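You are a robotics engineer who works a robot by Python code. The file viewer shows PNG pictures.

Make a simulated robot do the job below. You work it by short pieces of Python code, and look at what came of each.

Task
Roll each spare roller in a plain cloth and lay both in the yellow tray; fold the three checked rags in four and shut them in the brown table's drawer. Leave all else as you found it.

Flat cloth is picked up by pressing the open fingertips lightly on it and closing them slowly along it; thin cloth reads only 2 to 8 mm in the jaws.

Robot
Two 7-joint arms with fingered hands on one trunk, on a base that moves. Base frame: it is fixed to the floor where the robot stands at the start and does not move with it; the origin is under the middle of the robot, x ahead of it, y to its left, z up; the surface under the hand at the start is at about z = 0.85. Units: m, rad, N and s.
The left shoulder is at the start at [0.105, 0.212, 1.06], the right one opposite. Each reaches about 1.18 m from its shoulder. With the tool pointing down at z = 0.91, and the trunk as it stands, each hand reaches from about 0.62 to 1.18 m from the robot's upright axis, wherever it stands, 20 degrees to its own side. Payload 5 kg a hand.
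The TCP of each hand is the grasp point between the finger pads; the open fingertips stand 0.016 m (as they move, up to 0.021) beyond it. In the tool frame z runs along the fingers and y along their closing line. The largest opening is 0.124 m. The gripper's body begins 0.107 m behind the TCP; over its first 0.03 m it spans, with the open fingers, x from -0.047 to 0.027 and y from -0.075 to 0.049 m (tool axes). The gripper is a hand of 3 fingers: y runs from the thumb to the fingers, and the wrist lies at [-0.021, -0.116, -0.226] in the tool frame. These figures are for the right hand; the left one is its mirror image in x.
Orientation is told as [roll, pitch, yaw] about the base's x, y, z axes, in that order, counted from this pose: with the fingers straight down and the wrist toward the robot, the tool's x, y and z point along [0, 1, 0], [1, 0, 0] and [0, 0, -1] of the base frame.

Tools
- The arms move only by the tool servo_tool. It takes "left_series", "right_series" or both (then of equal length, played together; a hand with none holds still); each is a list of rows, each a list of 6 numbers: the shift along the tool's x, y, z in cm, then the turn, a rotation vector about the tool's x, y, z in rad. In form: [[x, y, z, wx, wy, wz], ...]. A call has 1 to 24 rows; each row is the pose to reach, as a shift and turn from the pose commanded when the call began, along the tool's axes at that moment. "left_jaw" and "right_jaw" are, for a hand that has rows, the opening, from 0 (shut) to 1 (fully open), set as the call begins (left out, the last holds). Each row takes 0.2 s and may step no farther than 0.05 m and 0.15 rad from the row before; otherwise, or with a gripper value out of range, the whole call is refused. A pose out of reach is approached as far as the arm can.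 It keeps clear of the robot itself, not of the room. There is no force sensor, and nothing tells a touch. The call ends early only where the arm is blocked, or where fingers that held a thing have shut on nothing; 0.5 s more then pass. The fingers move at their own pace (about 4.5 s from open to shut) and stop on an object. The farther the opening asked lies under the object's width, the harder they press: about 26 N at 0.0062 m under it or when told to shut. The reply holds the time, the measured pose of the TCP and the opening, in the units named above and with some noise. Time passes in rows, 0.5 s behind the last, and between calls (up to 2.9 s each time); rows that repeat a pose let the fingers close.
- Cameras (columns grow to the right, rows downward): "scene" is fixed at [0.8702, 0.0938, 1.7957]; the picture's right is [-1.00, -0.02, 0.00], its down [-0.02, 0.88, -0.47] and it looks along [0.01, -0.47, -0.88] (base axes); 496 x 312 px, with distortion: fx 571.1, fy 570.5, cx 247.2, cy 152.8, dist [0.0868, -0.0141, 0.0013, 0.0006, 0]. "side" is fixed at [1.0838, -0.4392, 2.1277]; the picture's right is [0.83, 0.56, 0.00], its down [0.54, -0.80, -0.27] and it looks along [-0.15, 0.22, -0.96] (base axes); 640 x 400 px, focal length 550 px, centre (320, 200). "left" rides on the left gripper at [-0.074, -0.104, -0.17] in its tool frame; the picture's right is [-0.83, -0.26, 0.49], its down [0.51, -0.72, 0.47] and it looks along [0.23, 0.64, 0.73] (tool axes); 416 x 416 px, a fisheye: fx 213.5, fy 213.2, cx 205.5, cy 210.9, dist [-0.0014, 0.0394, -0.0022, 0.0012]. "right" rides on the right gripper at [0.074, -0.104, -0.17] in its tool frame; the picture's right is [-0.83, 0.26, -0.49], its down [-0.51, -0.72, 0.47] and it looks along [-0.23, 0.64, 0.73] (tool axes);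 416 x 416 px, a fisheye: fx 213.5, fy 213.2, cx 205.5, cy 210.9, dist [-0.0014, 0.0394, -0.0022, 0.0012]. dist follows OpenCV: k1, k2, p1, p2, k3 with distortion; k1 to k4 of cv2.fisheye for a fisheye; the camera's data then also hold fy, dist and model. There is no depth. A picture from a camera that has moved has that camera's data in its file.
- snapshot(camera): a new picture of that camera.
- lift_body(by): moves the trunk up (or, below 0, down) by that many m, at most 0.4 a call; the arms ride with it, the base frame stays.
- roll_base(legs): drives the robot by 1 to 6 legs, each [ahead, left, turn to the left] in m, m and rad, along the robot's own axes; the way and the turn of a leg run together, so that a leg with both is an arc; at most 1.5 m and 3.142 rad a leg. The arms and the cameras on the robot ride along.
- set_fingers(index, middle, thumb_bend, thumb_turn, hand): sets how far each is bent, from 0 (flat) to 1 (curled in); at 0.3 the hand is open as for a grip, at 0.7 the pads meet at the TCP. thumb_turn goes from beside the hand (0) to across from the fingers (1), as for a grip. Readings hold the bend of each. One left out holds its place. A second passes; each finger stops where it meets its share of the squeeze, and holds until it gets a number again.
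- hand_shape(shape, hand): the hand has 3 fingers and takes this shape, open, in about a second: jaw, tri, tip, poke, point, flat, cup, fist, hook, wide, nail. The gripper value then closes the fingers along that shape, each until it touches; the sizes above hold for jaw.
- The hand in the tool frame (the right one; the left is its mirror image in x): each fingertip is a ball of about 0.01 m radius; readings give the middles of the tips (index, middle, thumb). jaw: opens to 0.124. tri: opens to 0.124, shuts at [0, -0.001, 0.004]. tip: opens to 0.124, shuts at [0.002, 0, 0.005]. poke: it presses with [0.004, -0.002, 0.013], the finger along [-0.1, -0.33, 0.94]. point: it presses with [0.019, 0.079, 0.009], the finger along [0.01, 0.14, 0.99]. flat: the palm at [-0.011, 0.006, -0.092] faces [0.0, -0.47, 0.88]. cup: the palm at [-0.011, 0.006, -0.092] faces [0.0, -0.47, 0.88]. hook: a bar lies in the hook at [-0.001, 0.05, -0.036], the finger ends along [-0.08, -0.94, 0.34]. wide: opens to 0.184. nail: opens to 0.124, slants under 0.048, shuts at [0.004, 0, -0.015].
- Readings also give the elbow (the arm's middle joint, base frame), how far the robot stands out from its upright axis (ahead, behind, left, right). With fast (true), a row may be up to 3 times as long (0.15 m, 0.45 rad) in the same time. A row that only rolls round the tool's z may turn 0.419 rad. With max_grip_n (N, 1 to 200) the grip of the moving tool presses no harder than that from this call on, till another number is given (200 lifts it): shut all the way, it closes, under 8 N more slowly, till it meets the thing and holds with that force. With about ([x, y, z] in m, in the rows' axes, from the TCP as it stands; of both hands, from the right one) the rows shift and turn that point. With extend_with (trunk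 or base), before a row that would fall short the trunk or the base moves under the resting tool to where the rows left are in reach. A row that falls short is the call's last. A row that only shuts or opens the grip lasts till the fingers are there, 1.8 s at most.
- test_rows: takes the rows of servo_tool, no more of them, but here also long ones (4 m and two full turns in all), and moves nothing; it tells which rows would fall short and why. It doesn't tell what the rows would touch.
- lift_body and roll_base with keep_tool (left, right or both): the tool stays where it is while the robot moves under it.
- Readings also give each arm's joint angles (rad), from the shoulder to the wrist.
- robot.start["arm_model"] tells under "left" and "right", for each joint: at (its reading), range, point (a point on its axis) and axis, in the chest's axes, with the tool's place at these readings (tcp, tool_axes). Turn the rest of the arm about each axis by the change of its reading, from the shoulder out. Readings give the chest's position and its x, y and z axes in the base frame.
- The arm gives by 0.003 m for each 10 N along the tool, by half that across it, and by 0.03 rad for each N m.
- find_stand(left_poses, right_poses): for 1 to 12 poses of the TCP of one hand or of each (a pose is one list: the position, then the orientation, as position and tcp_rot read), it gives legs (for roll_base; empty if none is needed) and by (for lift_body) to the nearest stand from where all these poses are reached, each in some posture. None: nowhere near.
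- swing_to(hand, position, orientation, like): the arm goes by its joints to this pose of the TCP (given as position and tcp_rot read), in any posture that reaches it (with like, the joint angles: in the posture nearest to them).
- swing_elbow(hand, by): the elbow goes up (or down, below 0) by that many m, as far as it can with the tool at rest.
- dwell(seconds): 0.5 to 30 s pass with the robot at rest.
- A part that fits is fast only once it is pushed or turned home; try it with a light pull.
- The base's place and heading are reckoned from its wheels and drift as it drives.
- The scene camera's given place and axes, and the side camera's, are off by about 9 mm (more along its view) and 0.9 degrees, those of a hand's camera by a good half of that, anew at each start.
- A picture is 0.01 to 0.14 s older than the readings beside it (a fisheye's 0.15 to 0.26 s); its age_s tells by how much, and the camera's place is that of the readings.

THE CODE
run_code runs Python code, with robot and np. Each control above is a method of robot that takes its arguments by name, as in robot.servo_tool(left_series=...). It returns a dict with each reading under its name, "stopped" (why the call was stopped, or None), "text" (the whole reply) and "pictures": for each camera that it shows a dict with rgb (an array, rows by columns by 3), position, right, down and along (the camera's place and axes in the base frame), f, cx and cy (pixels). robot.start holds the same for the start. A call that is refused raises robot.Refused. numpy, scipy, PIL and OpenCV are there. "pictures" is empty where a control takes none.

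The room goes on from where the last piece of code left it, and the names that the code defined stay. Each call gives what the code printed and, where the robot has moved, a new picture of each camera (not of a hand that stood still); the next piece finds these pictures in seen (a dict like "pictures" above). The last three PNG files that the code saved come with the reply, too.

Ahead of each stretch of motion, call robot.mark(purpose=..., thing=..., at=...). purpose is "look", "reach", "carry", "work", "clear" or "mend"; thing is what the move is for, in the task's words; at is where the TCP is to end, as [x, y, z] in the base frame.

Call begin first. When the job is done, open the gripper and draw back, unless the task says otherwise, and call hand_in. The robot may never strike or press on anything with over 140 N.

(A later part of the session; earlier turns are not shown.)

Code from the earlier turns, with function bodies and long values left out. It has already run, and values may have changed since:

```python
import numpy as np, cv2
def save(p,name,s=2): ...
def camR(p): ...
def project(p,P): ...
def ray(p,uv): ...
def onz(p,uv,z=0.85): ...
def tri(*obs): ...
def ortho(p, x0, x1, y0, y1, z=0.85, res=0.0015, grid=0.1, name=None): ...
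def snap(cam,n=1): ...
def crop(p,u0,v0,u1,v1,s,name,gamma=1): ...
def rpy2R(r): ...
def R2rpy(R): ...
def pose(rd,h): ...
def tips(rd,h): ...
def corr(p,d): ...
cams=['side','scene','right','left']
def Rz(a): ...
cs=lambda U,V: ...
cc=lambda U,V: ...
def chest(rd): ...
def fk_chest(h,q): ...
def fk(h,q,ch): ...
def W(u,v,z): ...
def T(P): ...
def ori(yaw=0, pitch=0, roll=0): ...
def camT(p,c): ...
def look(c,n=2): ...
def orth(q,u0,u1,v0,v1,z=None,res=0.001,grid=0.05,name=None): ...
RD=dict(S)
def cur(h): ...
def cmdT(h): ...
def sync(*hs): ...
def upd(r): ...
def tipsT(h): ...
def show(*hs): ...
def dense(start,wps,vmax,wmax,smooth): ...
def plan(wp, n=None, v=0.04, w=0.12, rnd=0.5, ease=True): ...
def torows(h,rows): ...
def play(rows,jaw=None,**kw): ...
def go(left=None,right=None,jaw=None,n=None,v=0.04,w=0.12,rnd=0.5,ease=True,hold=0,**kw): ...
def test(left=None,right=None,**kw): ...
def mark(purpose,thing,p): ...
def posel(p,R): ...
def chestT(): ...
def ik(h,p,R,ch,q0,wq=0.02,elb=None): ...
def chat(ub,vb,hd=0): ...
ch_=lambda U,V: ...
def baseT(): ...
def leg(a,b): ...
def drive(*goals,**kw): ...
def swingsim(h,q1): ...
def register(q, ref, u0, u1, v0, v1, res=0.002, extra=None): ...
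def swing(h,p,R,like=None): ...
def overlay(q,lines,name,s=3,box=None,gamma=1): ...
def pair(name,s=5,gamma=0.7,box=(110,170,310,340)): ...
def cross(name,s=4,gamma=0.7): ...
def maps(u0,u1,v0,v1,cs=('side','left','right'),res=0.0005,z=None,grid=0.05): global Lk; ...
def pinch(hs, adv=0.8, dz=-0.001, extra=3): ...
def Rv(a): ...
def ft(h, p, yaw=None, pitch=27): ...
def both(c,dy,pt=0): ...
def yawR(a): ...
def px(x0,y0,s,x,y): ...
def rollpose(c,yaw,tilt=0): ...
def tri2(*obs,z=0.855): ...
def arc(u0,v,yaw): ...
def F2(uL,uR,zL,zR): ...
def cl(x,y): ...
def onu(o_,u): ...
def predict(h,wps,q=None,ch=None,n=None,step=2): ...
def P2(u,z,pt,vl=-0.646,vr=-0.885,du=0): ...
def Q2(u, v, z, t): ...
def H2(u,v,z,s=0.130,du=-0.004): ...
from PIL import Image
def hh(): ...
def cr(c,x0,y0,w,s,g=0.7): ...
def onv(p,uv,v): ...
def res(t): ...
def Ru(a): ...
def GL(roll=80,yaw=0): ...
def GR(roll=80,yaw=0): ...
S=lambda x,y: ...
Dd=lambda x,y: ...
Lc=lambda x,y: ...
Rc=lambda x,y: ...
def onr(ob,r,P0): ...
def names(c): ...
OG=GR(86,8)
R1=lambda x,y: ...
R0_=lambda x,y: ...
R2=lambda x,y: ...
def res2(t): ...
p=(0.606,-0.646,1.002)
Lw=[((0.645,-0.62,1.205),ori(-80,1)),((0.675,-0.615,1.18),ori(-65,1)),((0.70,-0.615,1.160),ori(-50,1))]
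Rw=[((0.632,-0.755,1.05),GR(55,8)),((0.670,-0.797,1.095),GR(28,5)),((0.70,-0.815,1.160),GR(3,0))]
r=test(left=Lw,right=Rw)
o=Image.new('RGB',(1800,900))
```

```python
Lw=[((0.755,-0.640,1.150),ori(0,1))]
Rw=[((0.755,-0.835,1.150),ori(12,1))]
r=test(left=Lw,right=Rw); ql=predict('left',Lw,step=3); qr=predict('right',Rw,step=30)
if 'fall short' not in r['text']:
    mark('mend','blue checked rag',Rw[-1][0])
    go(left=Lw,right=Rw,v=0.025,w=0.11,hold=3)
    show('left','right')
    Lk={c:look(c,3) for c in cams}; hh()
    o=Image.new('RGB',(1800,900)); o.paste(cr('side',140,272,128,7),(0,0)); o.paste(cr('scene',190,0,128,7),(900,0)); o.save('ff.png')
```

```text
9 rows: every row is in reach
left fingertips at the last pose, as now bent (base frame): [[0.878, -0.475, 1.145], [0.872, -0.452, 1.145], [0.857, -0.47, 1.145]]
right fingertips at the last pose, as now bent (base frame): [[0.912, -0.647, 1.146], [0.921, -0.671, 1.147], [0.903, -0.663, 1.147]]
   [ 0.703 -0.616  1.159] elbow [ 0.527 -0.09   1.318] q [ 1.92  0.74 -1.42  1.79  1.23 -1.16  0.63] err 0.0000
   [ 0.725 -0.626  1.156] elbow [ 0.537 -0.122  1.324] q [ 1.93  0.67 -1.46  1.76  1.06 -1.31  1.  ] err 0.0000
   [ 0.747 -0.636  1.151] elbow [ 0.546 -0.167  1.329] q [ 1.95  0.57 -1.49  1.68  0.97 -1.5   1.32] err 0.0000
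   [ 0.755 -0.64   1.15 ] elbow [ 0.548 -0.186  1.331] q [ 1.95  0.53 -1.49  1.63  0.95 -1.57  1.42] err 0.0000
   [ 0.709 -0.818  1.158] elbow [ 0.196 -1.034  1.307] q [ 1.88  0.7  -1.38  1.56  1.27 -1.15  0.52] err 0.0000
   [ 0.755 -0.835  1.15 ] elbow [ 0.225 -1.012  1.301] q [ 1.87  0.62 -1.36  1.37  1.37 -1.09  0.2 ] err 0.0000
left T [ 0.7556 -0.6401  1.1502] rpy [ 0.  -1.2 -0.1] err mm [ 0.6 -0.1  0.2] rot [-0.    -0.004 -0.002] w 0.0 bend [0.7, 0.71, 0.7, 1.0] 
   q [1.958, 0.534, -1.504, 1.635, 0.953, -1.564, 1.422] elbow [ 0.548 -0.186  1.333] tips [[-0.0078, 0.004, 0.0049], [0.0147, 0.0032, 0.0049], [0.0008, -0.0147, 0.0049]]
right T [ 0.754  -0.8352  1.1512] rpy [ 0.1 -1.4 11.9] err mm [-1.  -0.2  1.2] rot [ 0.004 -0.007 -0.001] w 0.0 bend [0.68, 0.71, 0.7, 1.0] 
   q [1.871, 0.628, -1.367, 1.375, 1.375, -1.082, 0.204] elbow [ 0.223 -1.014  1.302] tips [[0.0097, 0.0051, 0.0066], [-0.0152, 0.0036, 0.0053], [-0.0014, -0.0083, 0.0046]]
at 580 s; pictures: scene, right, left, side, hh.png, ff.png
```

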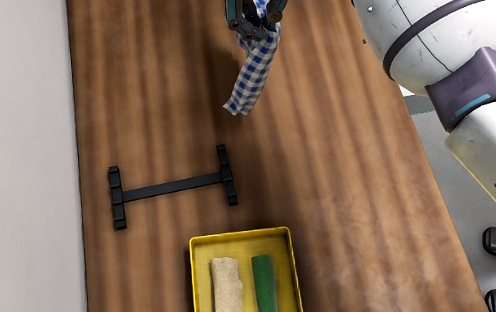

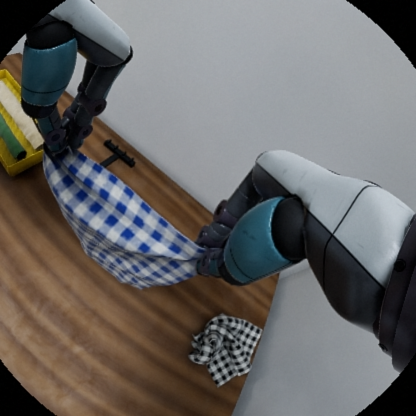

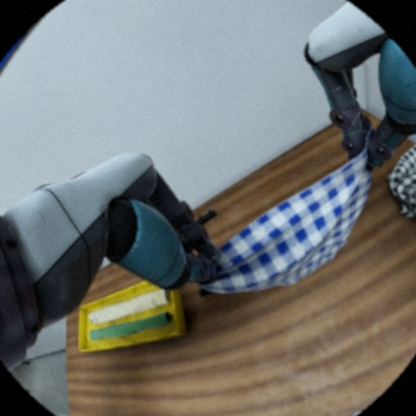

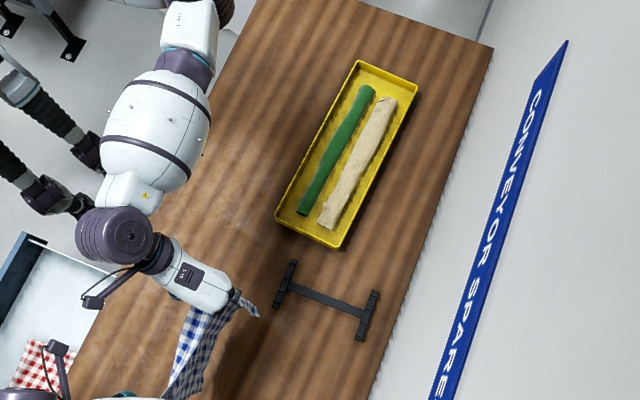

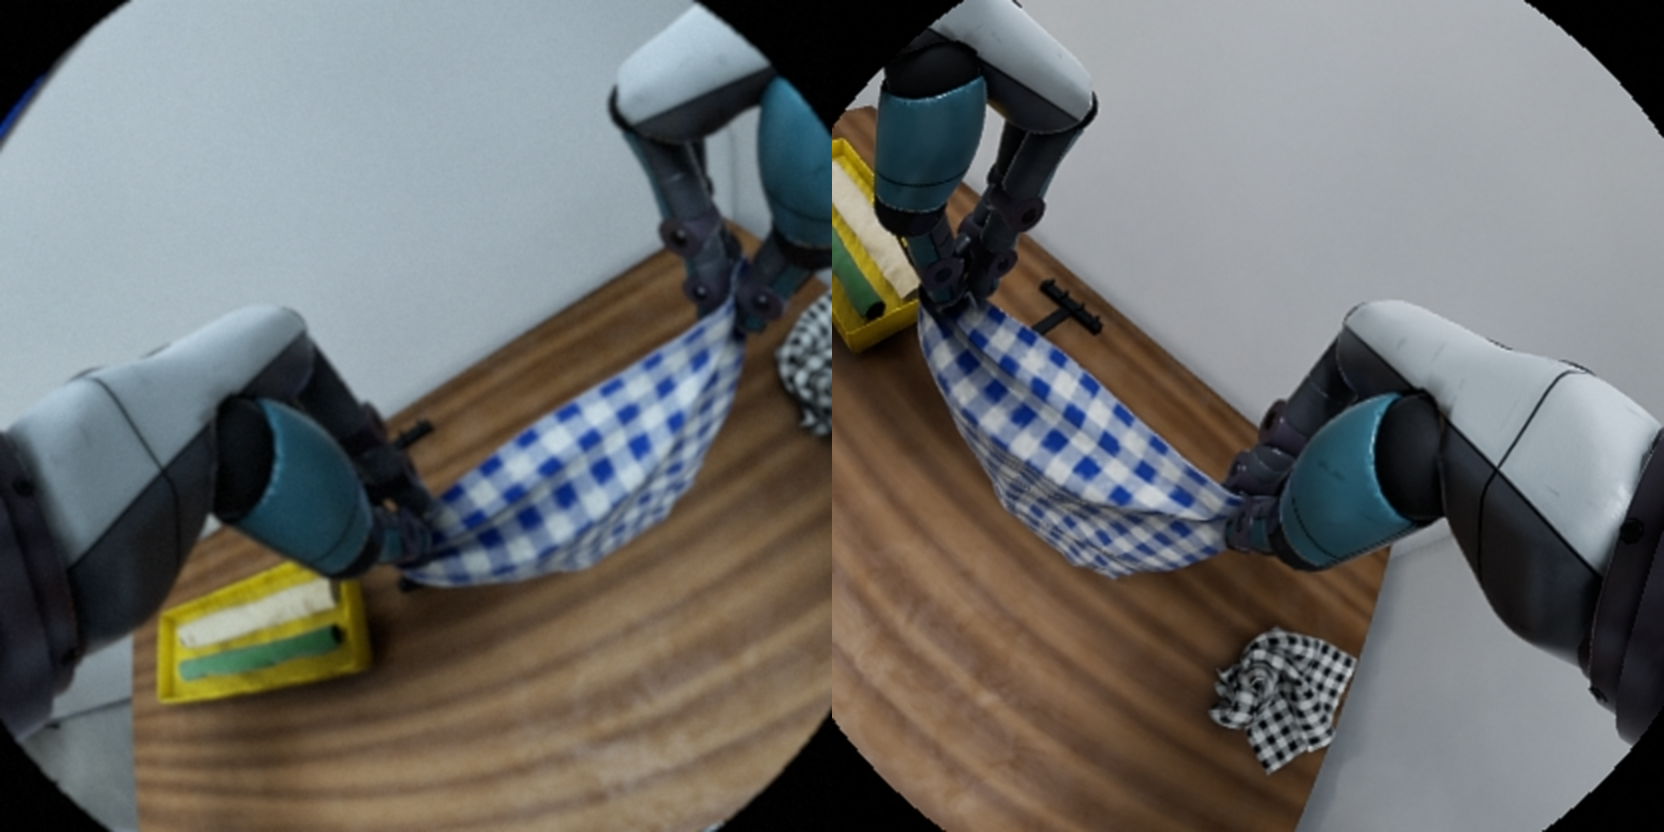

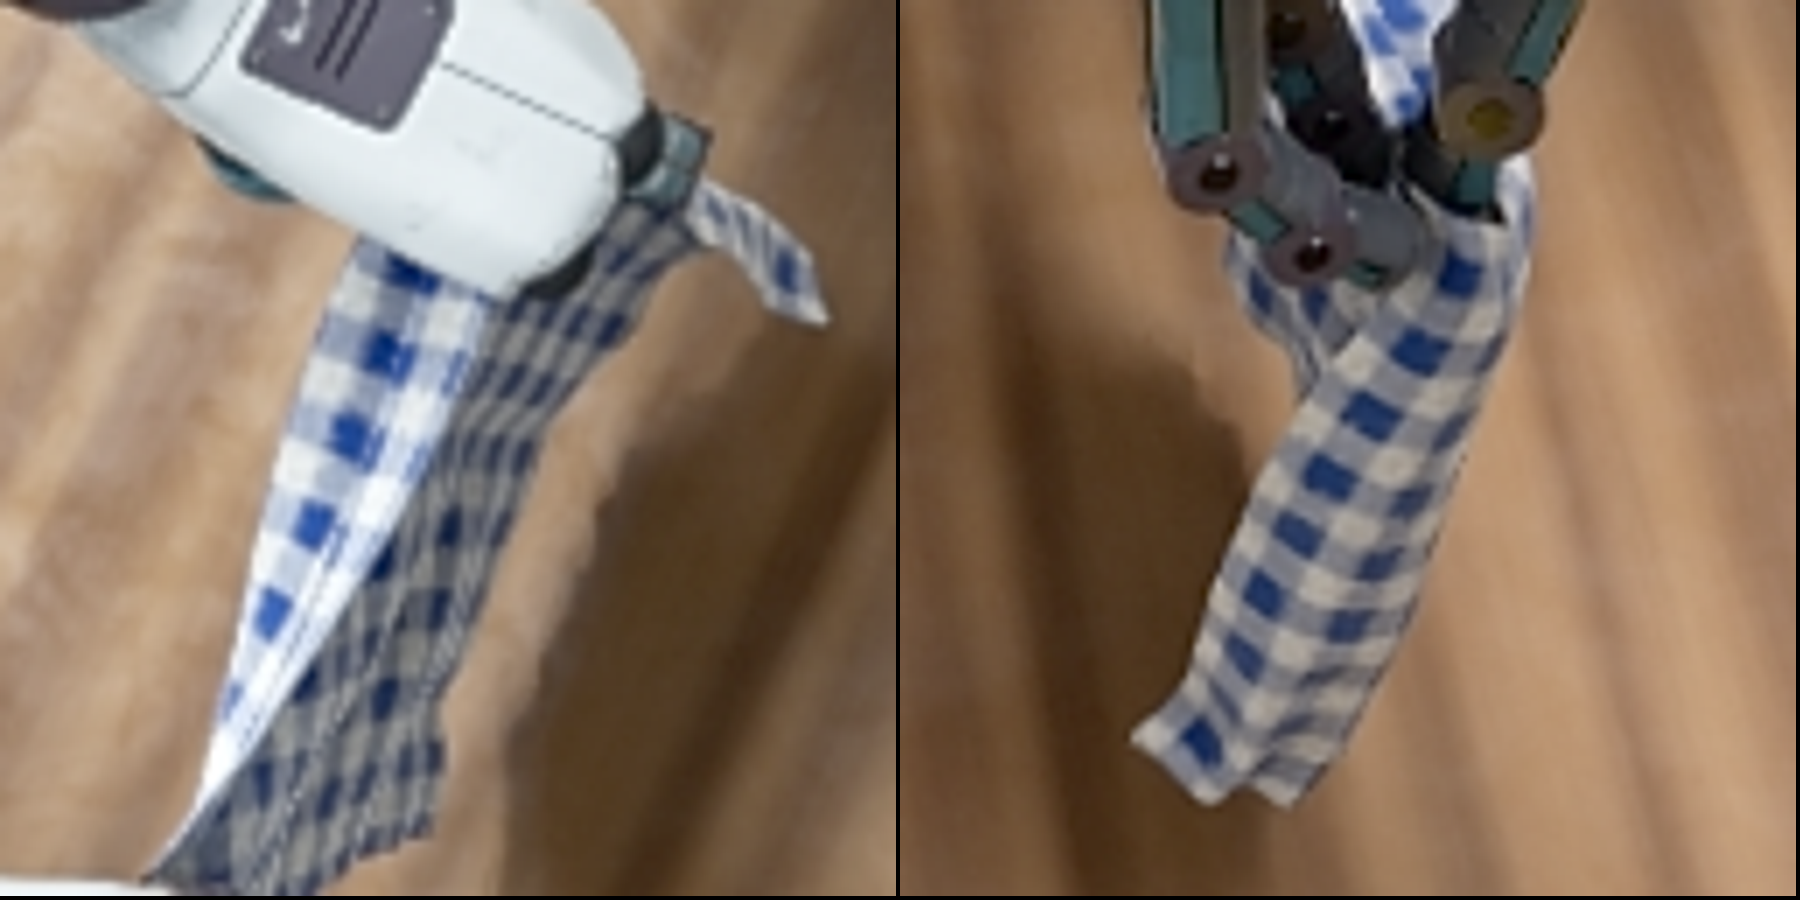

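```python
Lw=[((0.745,-0.590,1.135),ori(0,1)),((0.725,-0.585,1.100),ori(0,2)),((0.615,-0.585,1.000),ori(-10,6)),((0.520,-0.585,0.900),ori(-40,6))]
Rw=[((0.745,-0.785,1.135),ori(12,1)),((0.725,-0.780,1.105),ori(12,3)),((0.605,-0.780,1.000),ori(10,14)),((0.500,-0.780,0.895),ori(8,24))]
r=test(left=Lw,right=Rw); ql=predict('left',Lw,step=3); qr=predict('right',Rw,step=4)
```

```text
13 rows: every row is in reach
left fingertips at the last pose, as now bent (base frame): [[0.631, -0.471, 0.895], [0.641, -0.451, 0.895], [0.619, -0.455, 0.894]]
right fingertips at the last pose, as now bent (base frame): [[0.654, -0.646, 0.893], [0.661, -0.67, 0.893], [0.646, -0.66, 0.889]]
   [ 0.752 -0.625  1.145] elbow [ 0.546 -0.171  1.331] q [ 1.95  0.57 -1.5   1.67  0.95 -1.57  1.43] err 0.0000
   [ 0.696 -0.585  1.074] elbow [ 0.535 -0.116  1.295] q [ 1.87  0.68 -1.56  1.91  0.84 -1.54  1.54] err 0.0000
   [ 0.611 -0.585  0.995] elbow [ 0.526 -0.096  1.254] q [ 1.77  0.72 -1.65  2.12  0.64 -1.48  1.61] err 0.0000
   [ 0.544 -0.585  0.925] elbow [ 0.51  -0.064  1.226] q [ 1.69  0.79 -1.75  2.21  0.48 -1.22  1.45] err 0.0000
   [ 0.52  -0.585  0.9  ] elbow [ 0.505 -0.056  1.216] q [ 1.67  0.8  -1.8   2.22  0.43 -1.12  1.39] err 0.0000
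   [ 0.752 -0.821  1.146] elbow [ 0.226 -1.011  1.301] q [ 1.87  0.62 -1.37  1.4   1.36 -1.08  0.23] err 0.0000
   [ 0.669 -0.78   1.056] elbow [ 0.149 -1.057  1.245] q [ 1.71  0.8  -1.4   1.78  1.06 -0.92  0.55] err 0.0000
   [ 0.557 -0.78   0.952] elbow [ 0.023 -1.087  1.176] q [ 1.38  1.02 -1.36  2.09  0.51 -0.72  0.89] err 0.0000
   [ 0.5   -0.78   0.895] elbow [-0.044 -1.084  1.142] q [ 1.12  1.1  -1.28  2.16  0.13 -0.63  1.1 ] err 0.0000
at 580 s; pictures: scene, side
```

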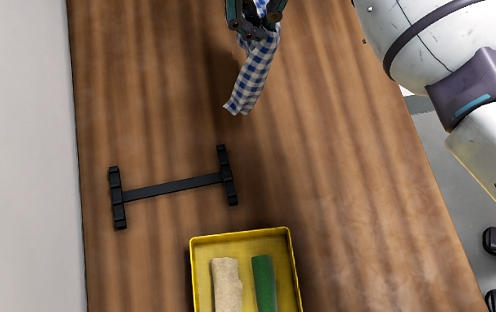

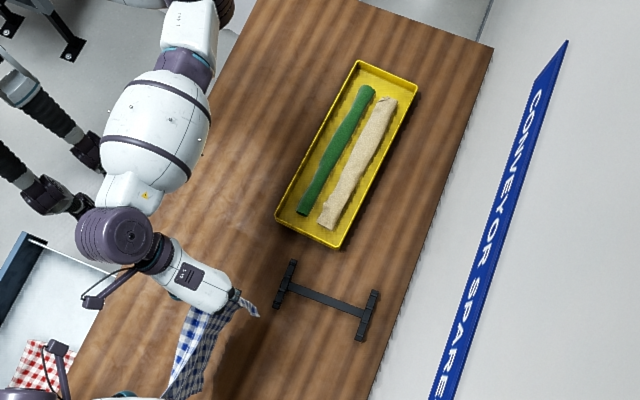

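```python
mark('mend','blue checked rag',Rw[-1][0])
go(left=Lw[:3],right=Rw[:3],v=0.018)
show('left','right')
if T(RD['left_elbow'])[2]>1.12:
    go(left=Lw[3:],right=Rw[3:],v=0.018,w=0.08,hold=1)
    show('left','right')
maps(0.44,0.84,-0.92,-0.46,res=0.0004)
```

```text
left T [ 0.6152 -0.5846  1.0001] rpy [ 0.1 -6.  -9.9] err mm [0.2 0.4 0.1] rot [ 0.002 -0.001  0.002] w 0.0 bend [0.7, 0.71, 0.7, 1.0] 
   q [1.777, 0.71, -1.644, 2.105, 0.646, -1.515, 1.637] elbow [ 0.528 -0.102  1.257] tips [[-0.0078, 0.004, 0.0049], [0.0147, 0.0032, 0.0049], [0.0008, -0.0147, 0.0049]]
right T [ 0.6042 -0.7804  1.0011] rpy [ -0.  -14.   10.2] err mm [-0.8 -0.4  1.1] rot [-0.     0.     0.004] w 0.0 bend [0.68, 0.71, 0.7, 1.0] 
   q [1.566, 0.939, -1.405, 1.981, 0.789, -0.798, 0.735] elbow [ 0.078 -1.08   1.212] tips [[0.0097, 0.0051, 0.0066], [-0.0152, 0.0036, 0.0053], [-0.0013, -0.0093, 0.0041]]
left T [ 0.52   -0.5852  0.8997] rpy [  0.   -5.9 -39.9] err mm [-0.  -0.2 -0.3] rot [0.001 0.001 0.001] w 0.0 bend [0.7, 0.71, 0.7, 1.0] 
   q [1.667, 0.803, -1.796, 2.222, 0.429, -1.122, 1.386] elbow [ 0.505 -0.056  1.216] tips [[-0.0078, 0.004, 0.0049], [0.0147, 0.0032, 0.0049], [0.0008, -0.0147, 0.0049]]
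right T [ 0.4993 -0.7807  0.8964] rpy [ -0.2 -23.9   8.3] err mm [-0.7 -0.7  1.4] rot [-0.003  0.001  0.003] w 0.0 bend [0.68, 0.71, 0.7, 1.0] 
   q [1.141, 1.103, -1.302, 2.161, 0.133, -0.627, 1.108] elbow [-0.042 -1.087  1.147] tips [[0.0097, 0.0051, 0.0066], [-0.0152, 0.0036, 0.0053], [-0.0013, -0.0093, 0.0041]]
at 586 s; pictures: scene, right, left, side, o0.png, o1.png, o2.png
```

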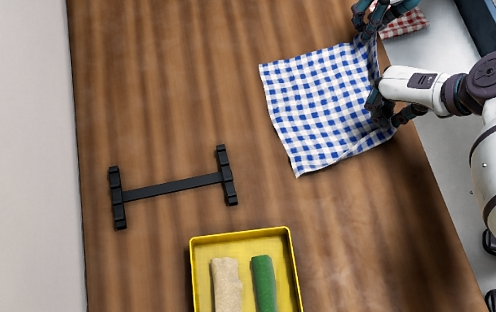

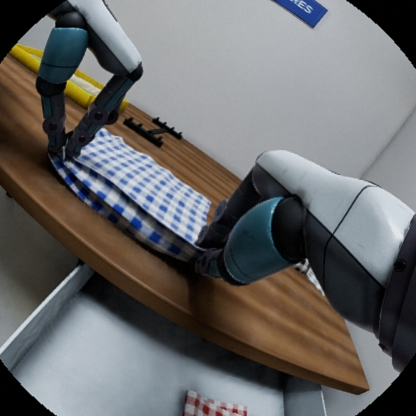

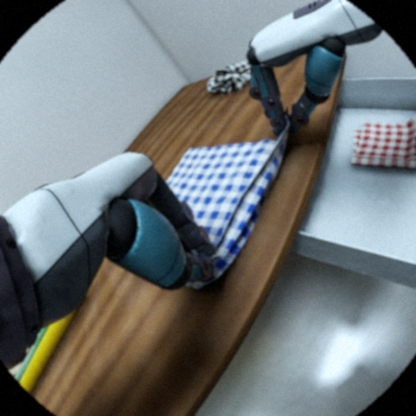

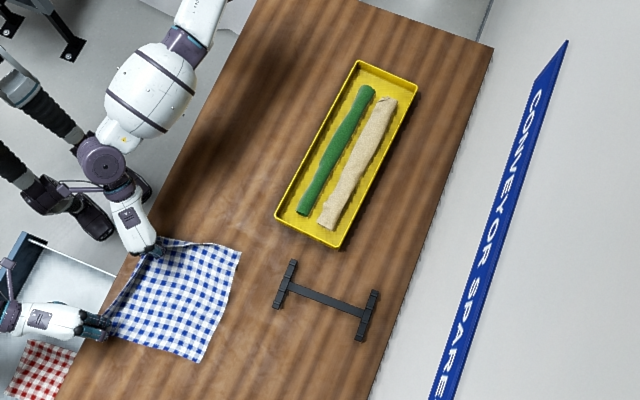

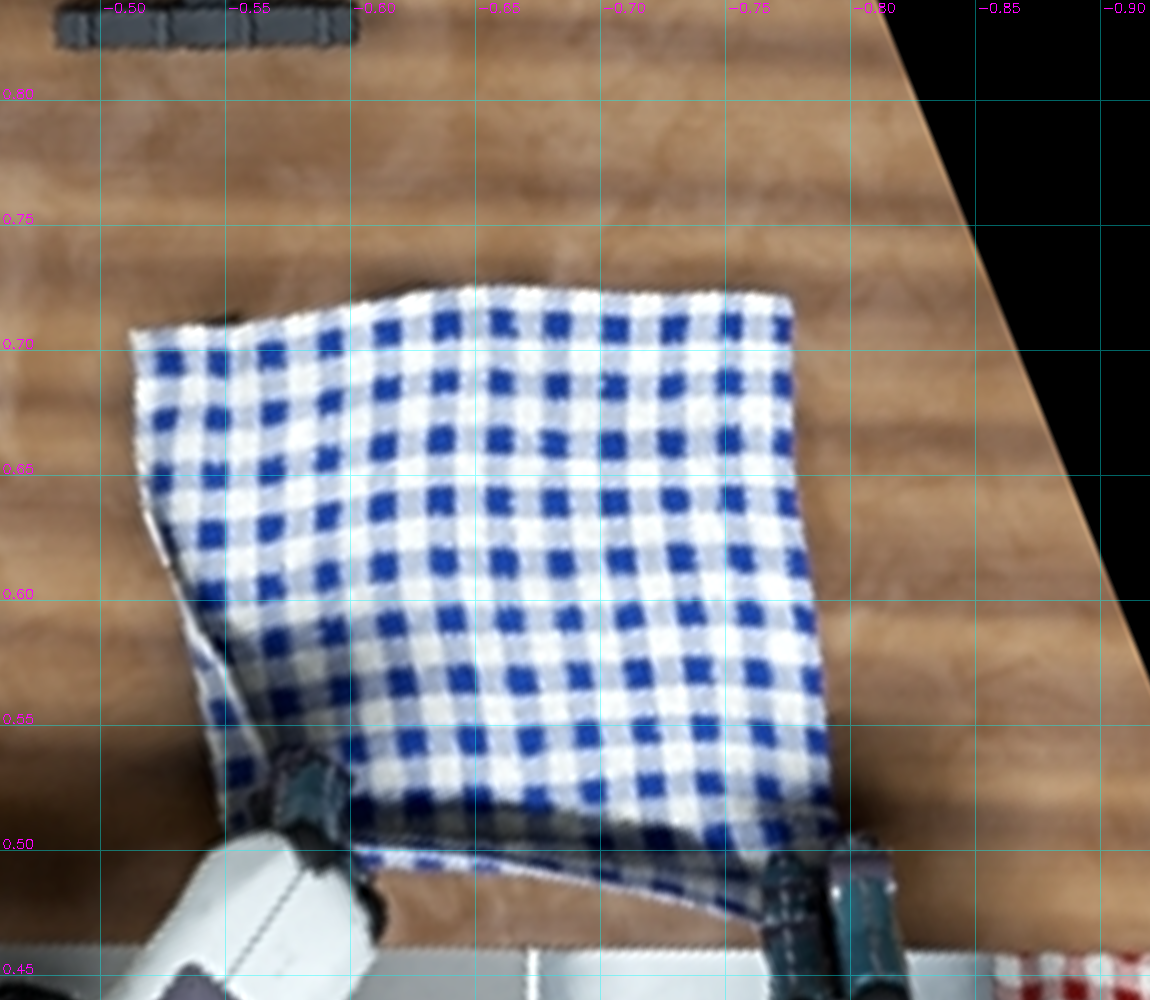

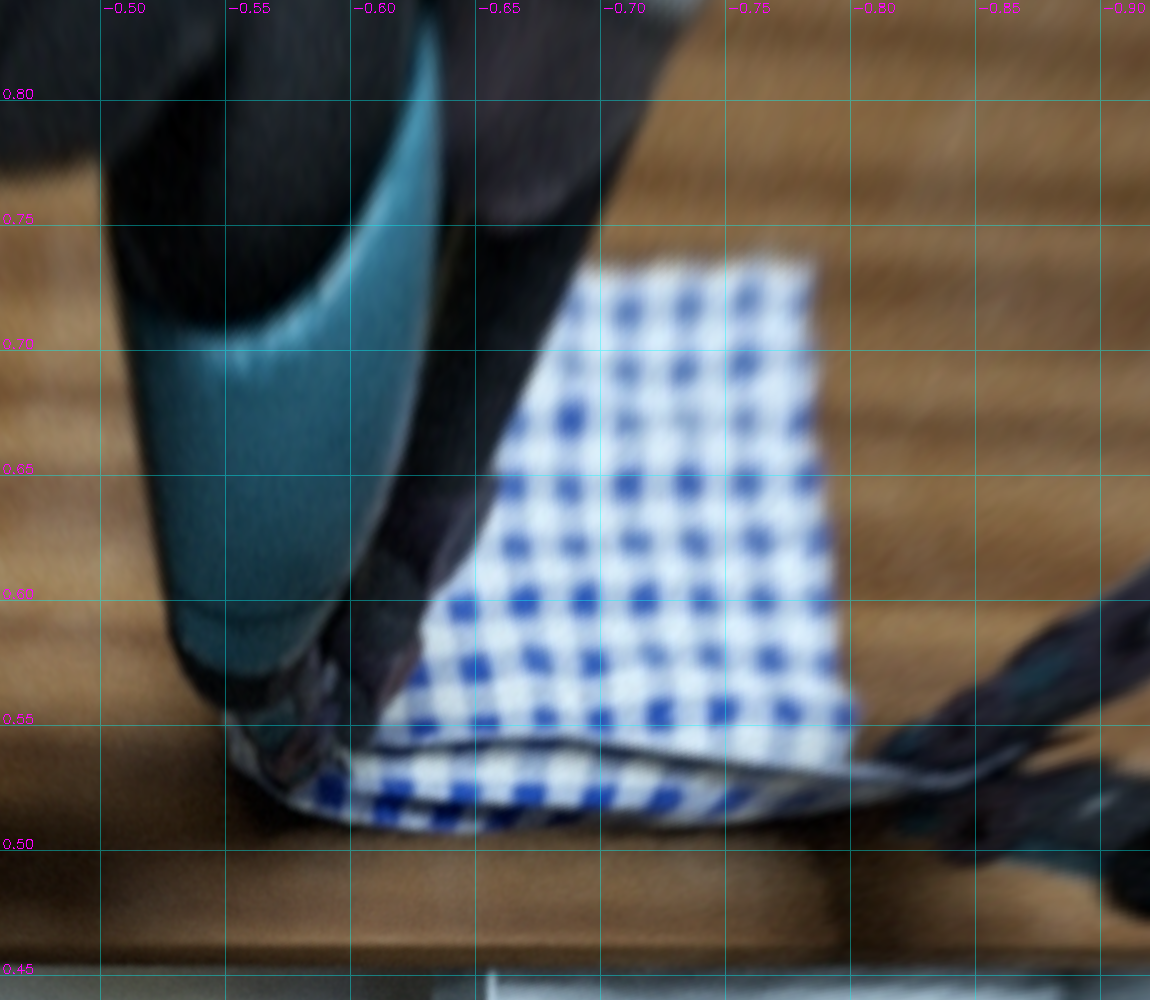

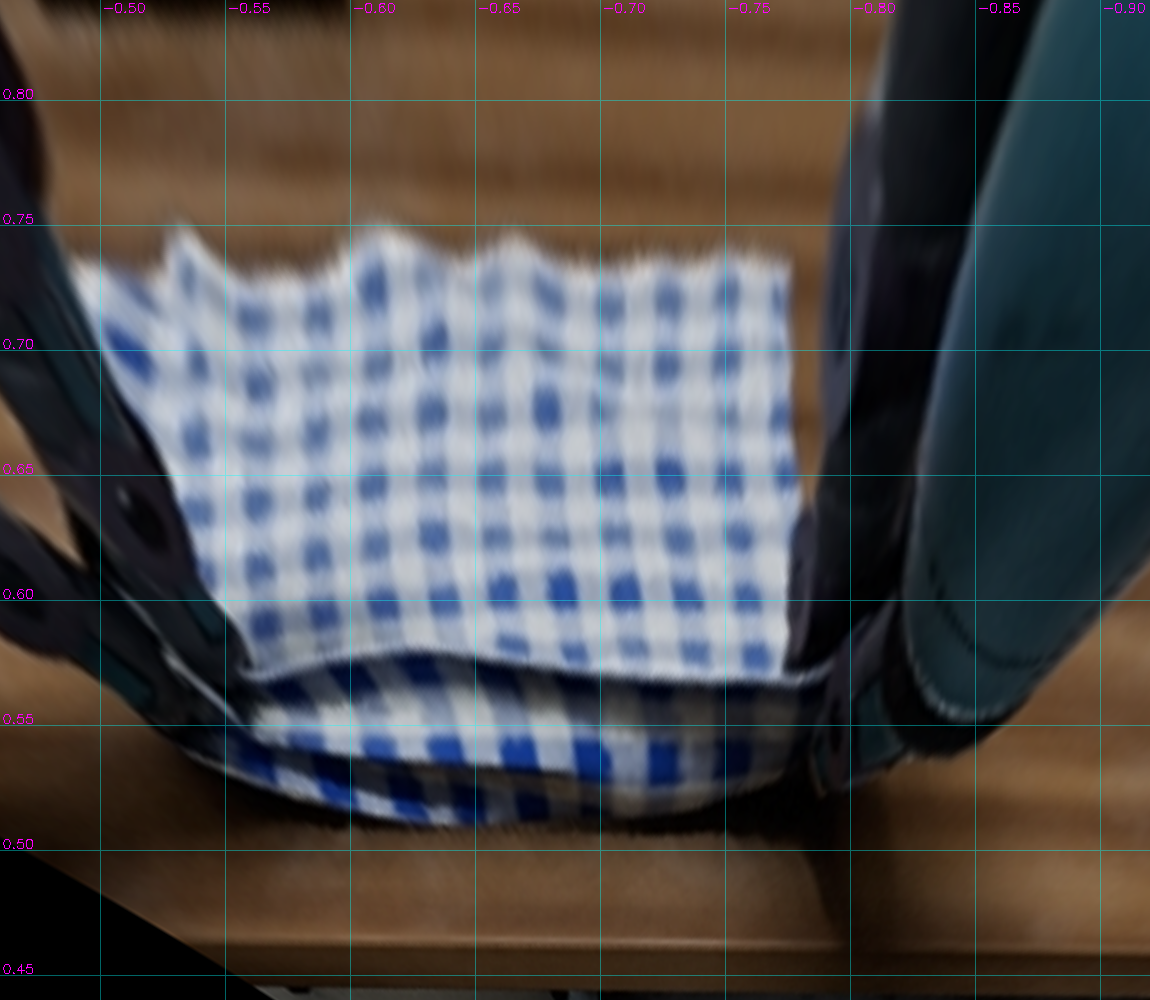

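```python
mark('mend','blue checked rag',(0.462,-0.782,0.878))
go(left=[((0.492,-0.582,0.879),ori(-35,8))],right=[((0.462,-0.782,0.879),ori(8,38))],v=0.012,w=0.06)
show('left','right')
mark('clear','blue checked rag',(0.43,-0.52,0.93))
go(left=[((0.478,-0.570,0.877),ori(-35,6)),((0.440,-0.535,0.877),ori(-35,6)),((0.43,-0.52,0.93),ori(-35,4))],jaw={'left':0.04},n=12)
show('left')
maps(0.40,0.80,-0.92,-0.46,res=0.0004,cs=('side','scene'))
hh()
```

```text
left T [ 0.4919 -0.5817  0.8793] rpy [ -0.1  -7.9 -35. ] err mm [-0.1  0.3  0.3] rot [0.    0.002 0.   ] w 0.0 bend [0.7, 0.71, 0.7, 1.0] 
   q [1.588, 0.777, -1.805, 2.269, 0.286, -1.248, 1.518] elbow [ 0.501 -0.064  1.187] tips [[-0.0078, 0.004, 0.0049], [0.0147, 0.0032, 0.0049], [0.0008, -0.0147, 0.0049]]
right T [ 0.4612 -0.7816  0.8791] rpy [ -0.  -37.8   8.1] err mm [-0.8  0.4  0.1] rot [-0.001  0.004  0.002] w 0.0 bend [0.69, 0.71, 0.7, 1.0] 
   q [0.719, 1.134, -1.031, 2.178, -0.545, -0.485, 1.538] elbow [-0.122 -1.067  1.104] tips [[0.0097, 0.0051, 0.0066], [-0.0152, 0.0036, 0.0053], [-0.0013, -0.0093, 0.0041]]
left T [ 0.4297 -0.5195  0.931 ] rpy [ -0.2  -4.  -35. ] err mm [-0.3  0.5  1. ] rot [-0.003  0.002 -0.   ] w 0.0407 bend [0.57, 0.57, 0.57, 1.0] 
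   q [1.637, 0.897, -1.794, 2.492, 0.394, -1.354, 1.508] elbow [ 0.484 -0.015  1.216] tips [[-0.0091, 0.0305, 0.0052], [0.0159, 0.0303, 0.0049], [0.0003, -0.0308, 0.0032]]
at 591 s; pictures: scene, right, left, side, o0.png, o1.png, hh.png
```

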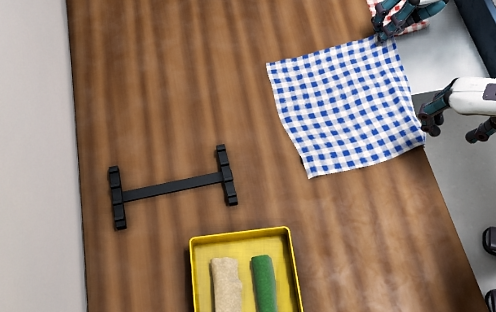

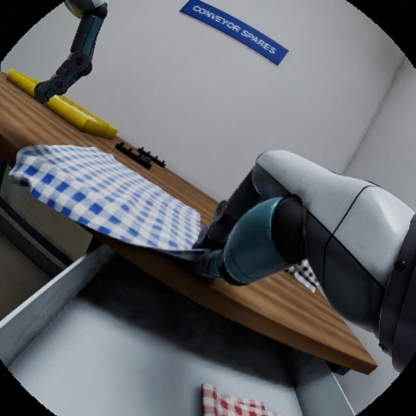

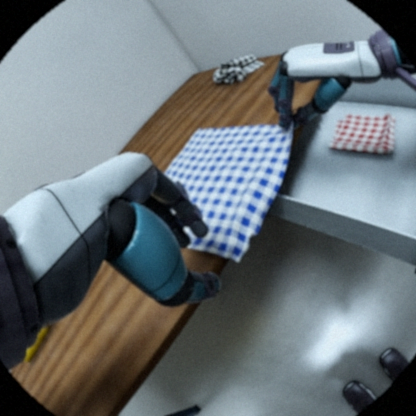

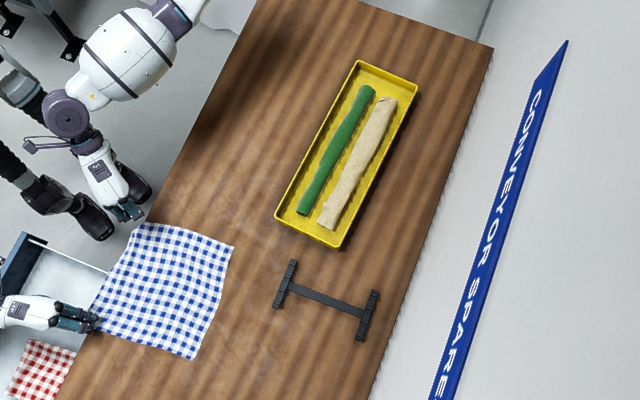

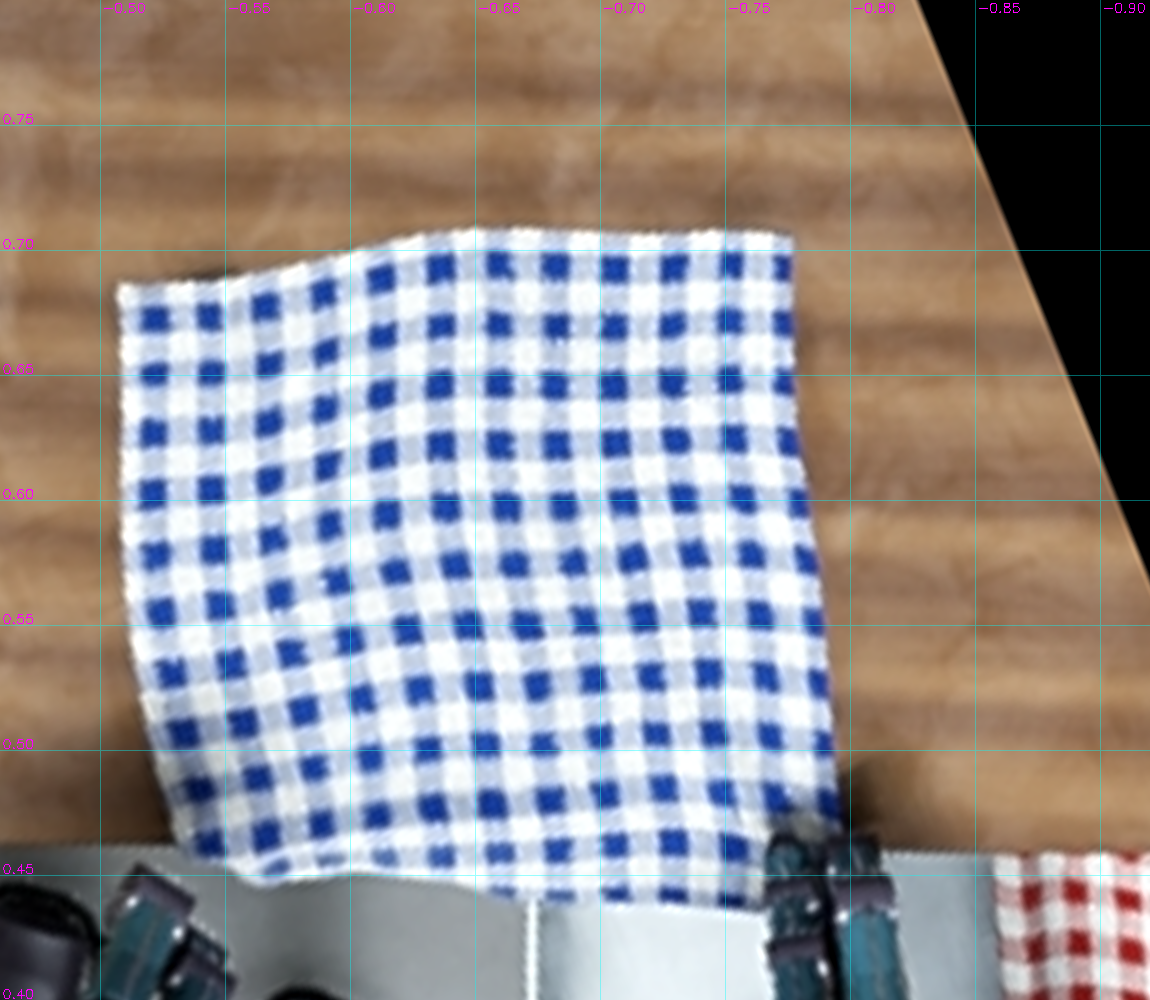

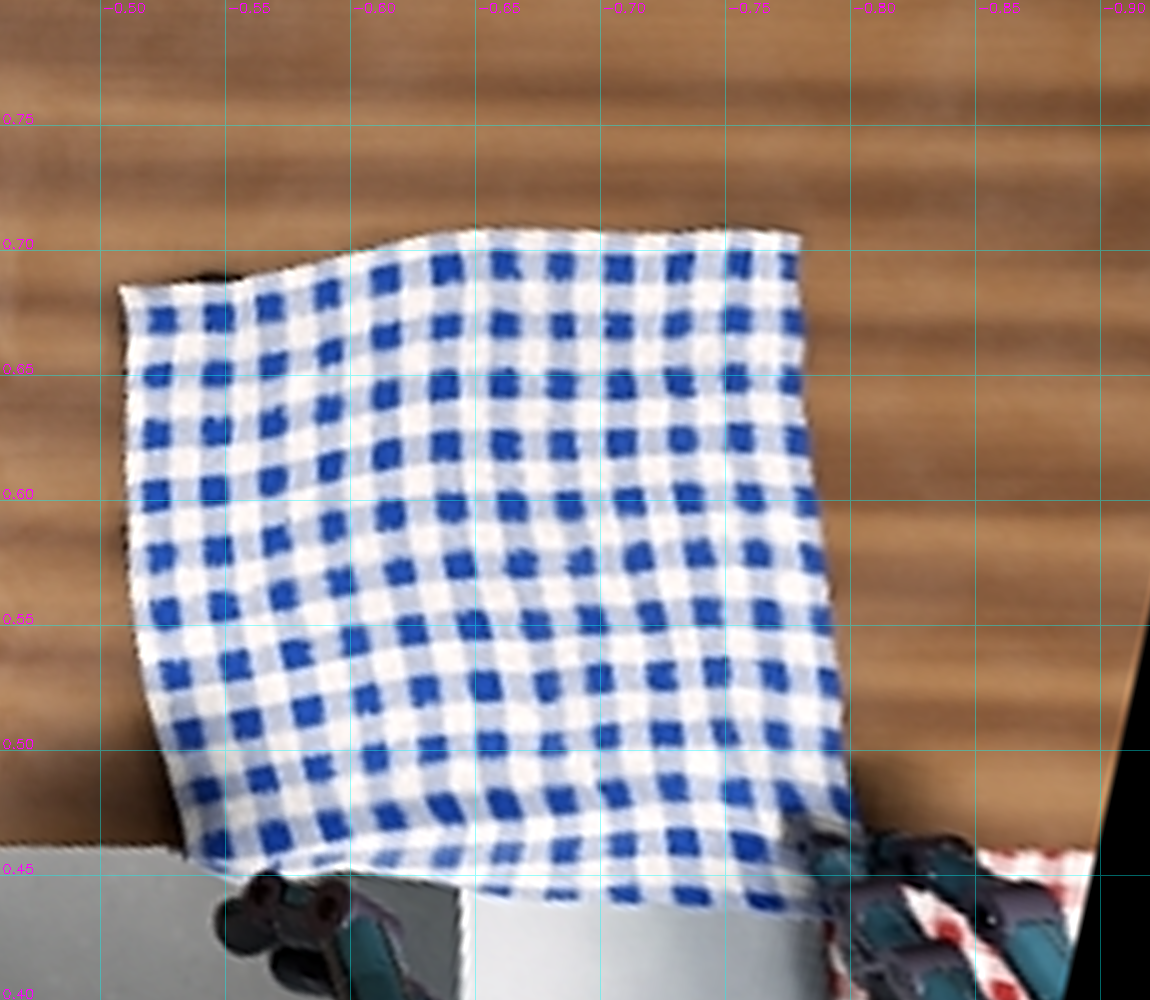

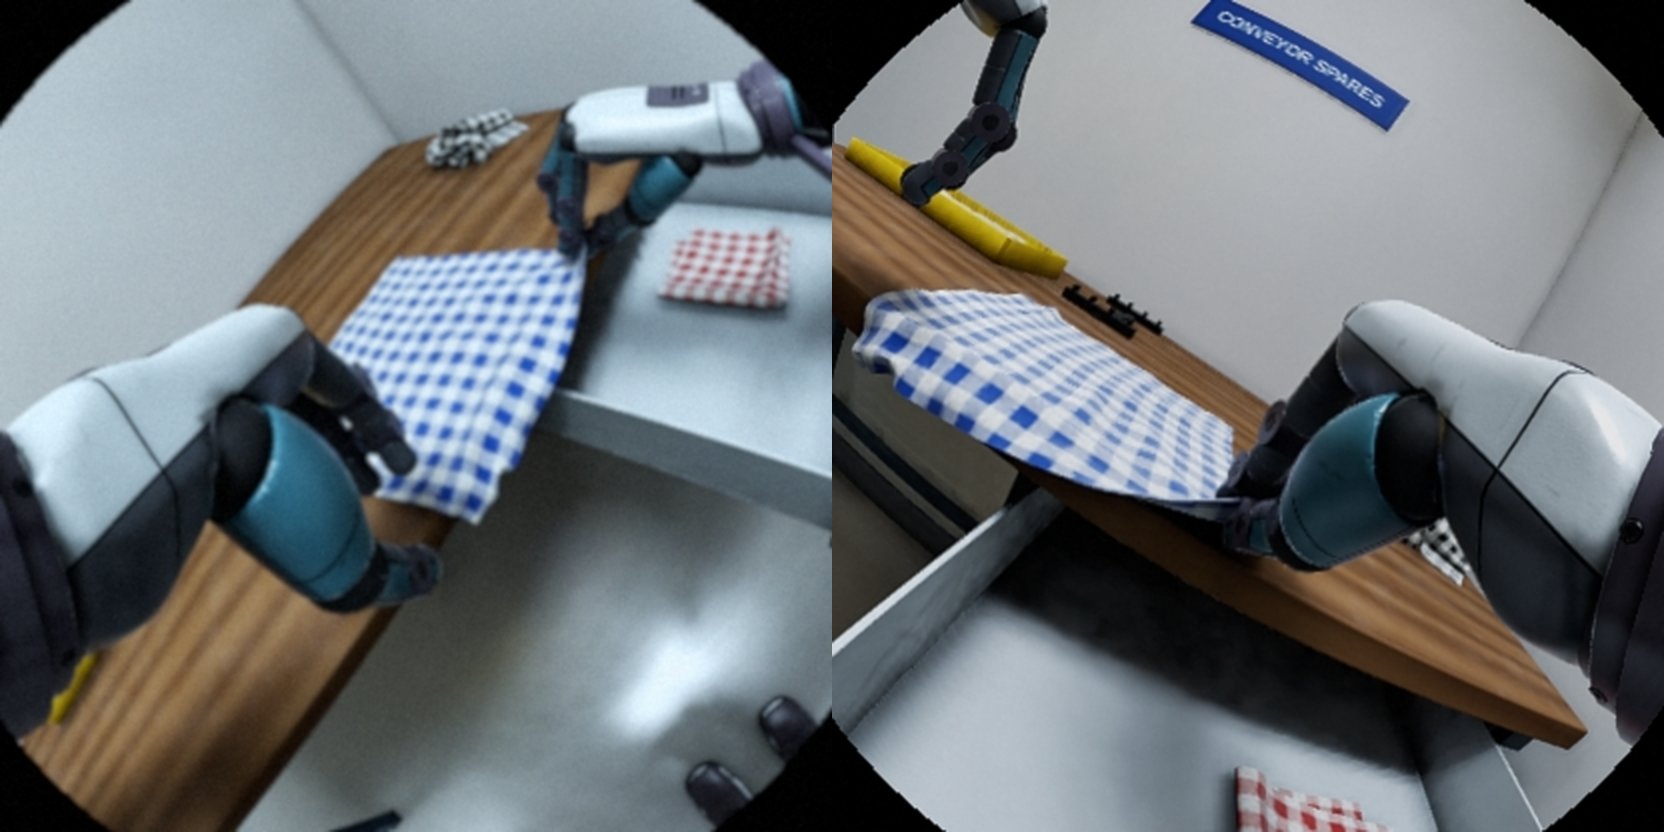

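```python
OL=ori(-8,1.2); OR=ori(5,0.8)
pL=(0.543,-0.546); pR=(0.565,-0.757)
Lw=[((*pL,0.91),OL),((*pL,0.8665),OL),((0.553,-0.575,1.010),OL),((0.575,-0.575,0.985),ori(-8,-6)),((0.685,-0.575,0.895),ori(-8,-18)),((0.705,-0.575,0.880),ori(-8,-20))]
Rw=[((*pR,0.91),OR),((*pR,0.8653),OR),((0.553,-0.788,1.009),OR),((0.575,-0.788,0.984),ori(5,-6)),((0.685,-0.788,0.894),ori(5,-18)),((0.705,-0.788,0.879),ori(5,-20))]
ql=predict('left',Lw,step=2); qr=predict('right',Rw,step=4)
```

```text
[ 0.441 -0.523  0.928] elbow [ 0.487 -0.021  1.214] q [ 1.64  0.88 -1.78  2.47  0.41 -1.38  1.53] err 0.0000
   [ 0.494 -0.535  0.919] elbow [ 0.499 -0.049  1.207] q [ 1.63  0.82 -1.73  2.34  0.48 -1.47  1.65] err 0.0000
   [ 0.538 -0.545  0.896] elbow [ 0.506 -0.076  1.193] q [ 1.6   0.76 -1.7   2.2   0.51 -1.53  1.74] err 0.0000
   [ 0.546 -0.554  0.908] elbow [ 0.511 -0.086  1.198] q [ 1.62  0.73 -1.68  2.18  0.55 -1.55  1.74] err 0.0000
   [ 0.552 -0.569  0.981] elbow [ 0.523 -0.098  1.232] q [ 1.71  0.72 -1.61  2.2   0.69 -1.62  1.71] err 0.0000
   [ 0.583 -0.575  0.979] elbow [ 0.524 -0.1    1.237] q [ 1.72  0.71 -1.56  2.08  0.84 -1.54  1.59] err 0.0000
   [ 0.641 -0.575  0.931] elbow [ 0.524 -0.109  1.221] q [ 1.68  0.69 -1.56  1.85  0.95 -1.42  1.42] err 0.0000
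   [ 0.696 -0.575  0.887] elbow [ 0.526 -0.133  1.204] q [ 1.64  0.64 -1.55  1.61  1.05 -1.33  1.25] err 0.0000
   [ 0.705 -0.575  0.88 ] elbow [ 0.527 -0.138  1.201] q [ 1.64  0.62 -1.55  1.56  1.07 -1.32  1.22] err 0.0000
   [ 0.47  -0.78   0.881] elbow [-0.106 -1.071  1.111] q [ 0.81  1.13 -1.1   2.18 -0.41 -0.51  1.45] err 0.0000
   [ 0.544 -0.762  0.904] elbow [ 0.053 -1.072  1.157] q [ 1.37  0.94 -1.38  2.05  0.59 -0.9   0.88] err 0.0000
   [ 0.559 -0.772  0.934] elbow [ 0.088 -1.069  1.181] q [ 1.48  0.89 -1.38  1.98  0.83 -1.03  0.76] err 0.0000
   [ 0.608 -0.788  0.957] elbow [ 0.154 -1.044  1.202] q [ 1.59  0.76 -1.38  1.75  1.08 -1.17  0.58] err 0.0000
   [ 0.705 -0.788  0.879] elbow [ 0.259 -0.955  1.178] q [ 1.59  0.47 -1.42  1.24  1.2  -1.2   0.35] err 0.0000
at 591 s; pictures: none, as the robot has not moved
```

```python
mark('clear','blue checked rag',(0.42,-0.78,0.92))
go(right=[((0.452,-0.782,0.878),ori(8,38))],jaw={'right':0.044},n=4)
mark('reach','blue checked rag',Rw[1][0])
go(left=[((0.44,-0.522,0.932),ori(-33,4)),((0.47,-0.53,0.93),ori(-25,3)),Lw[0]],
   right=[((0.425,-0.782,0.885),ori(8,35)),((0.435,-0.775,0.93),ori(7,24)),Rw[0]],jaw={'left':0.044,'right':0.044},v=0.03,w=0.12)
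maps(0.40,0.80,-0.92,-0.46,res=0.0004)
```

```text
at 595 s; pictures: scene, right, left, side, o0.png, o1.png, o2.png
```

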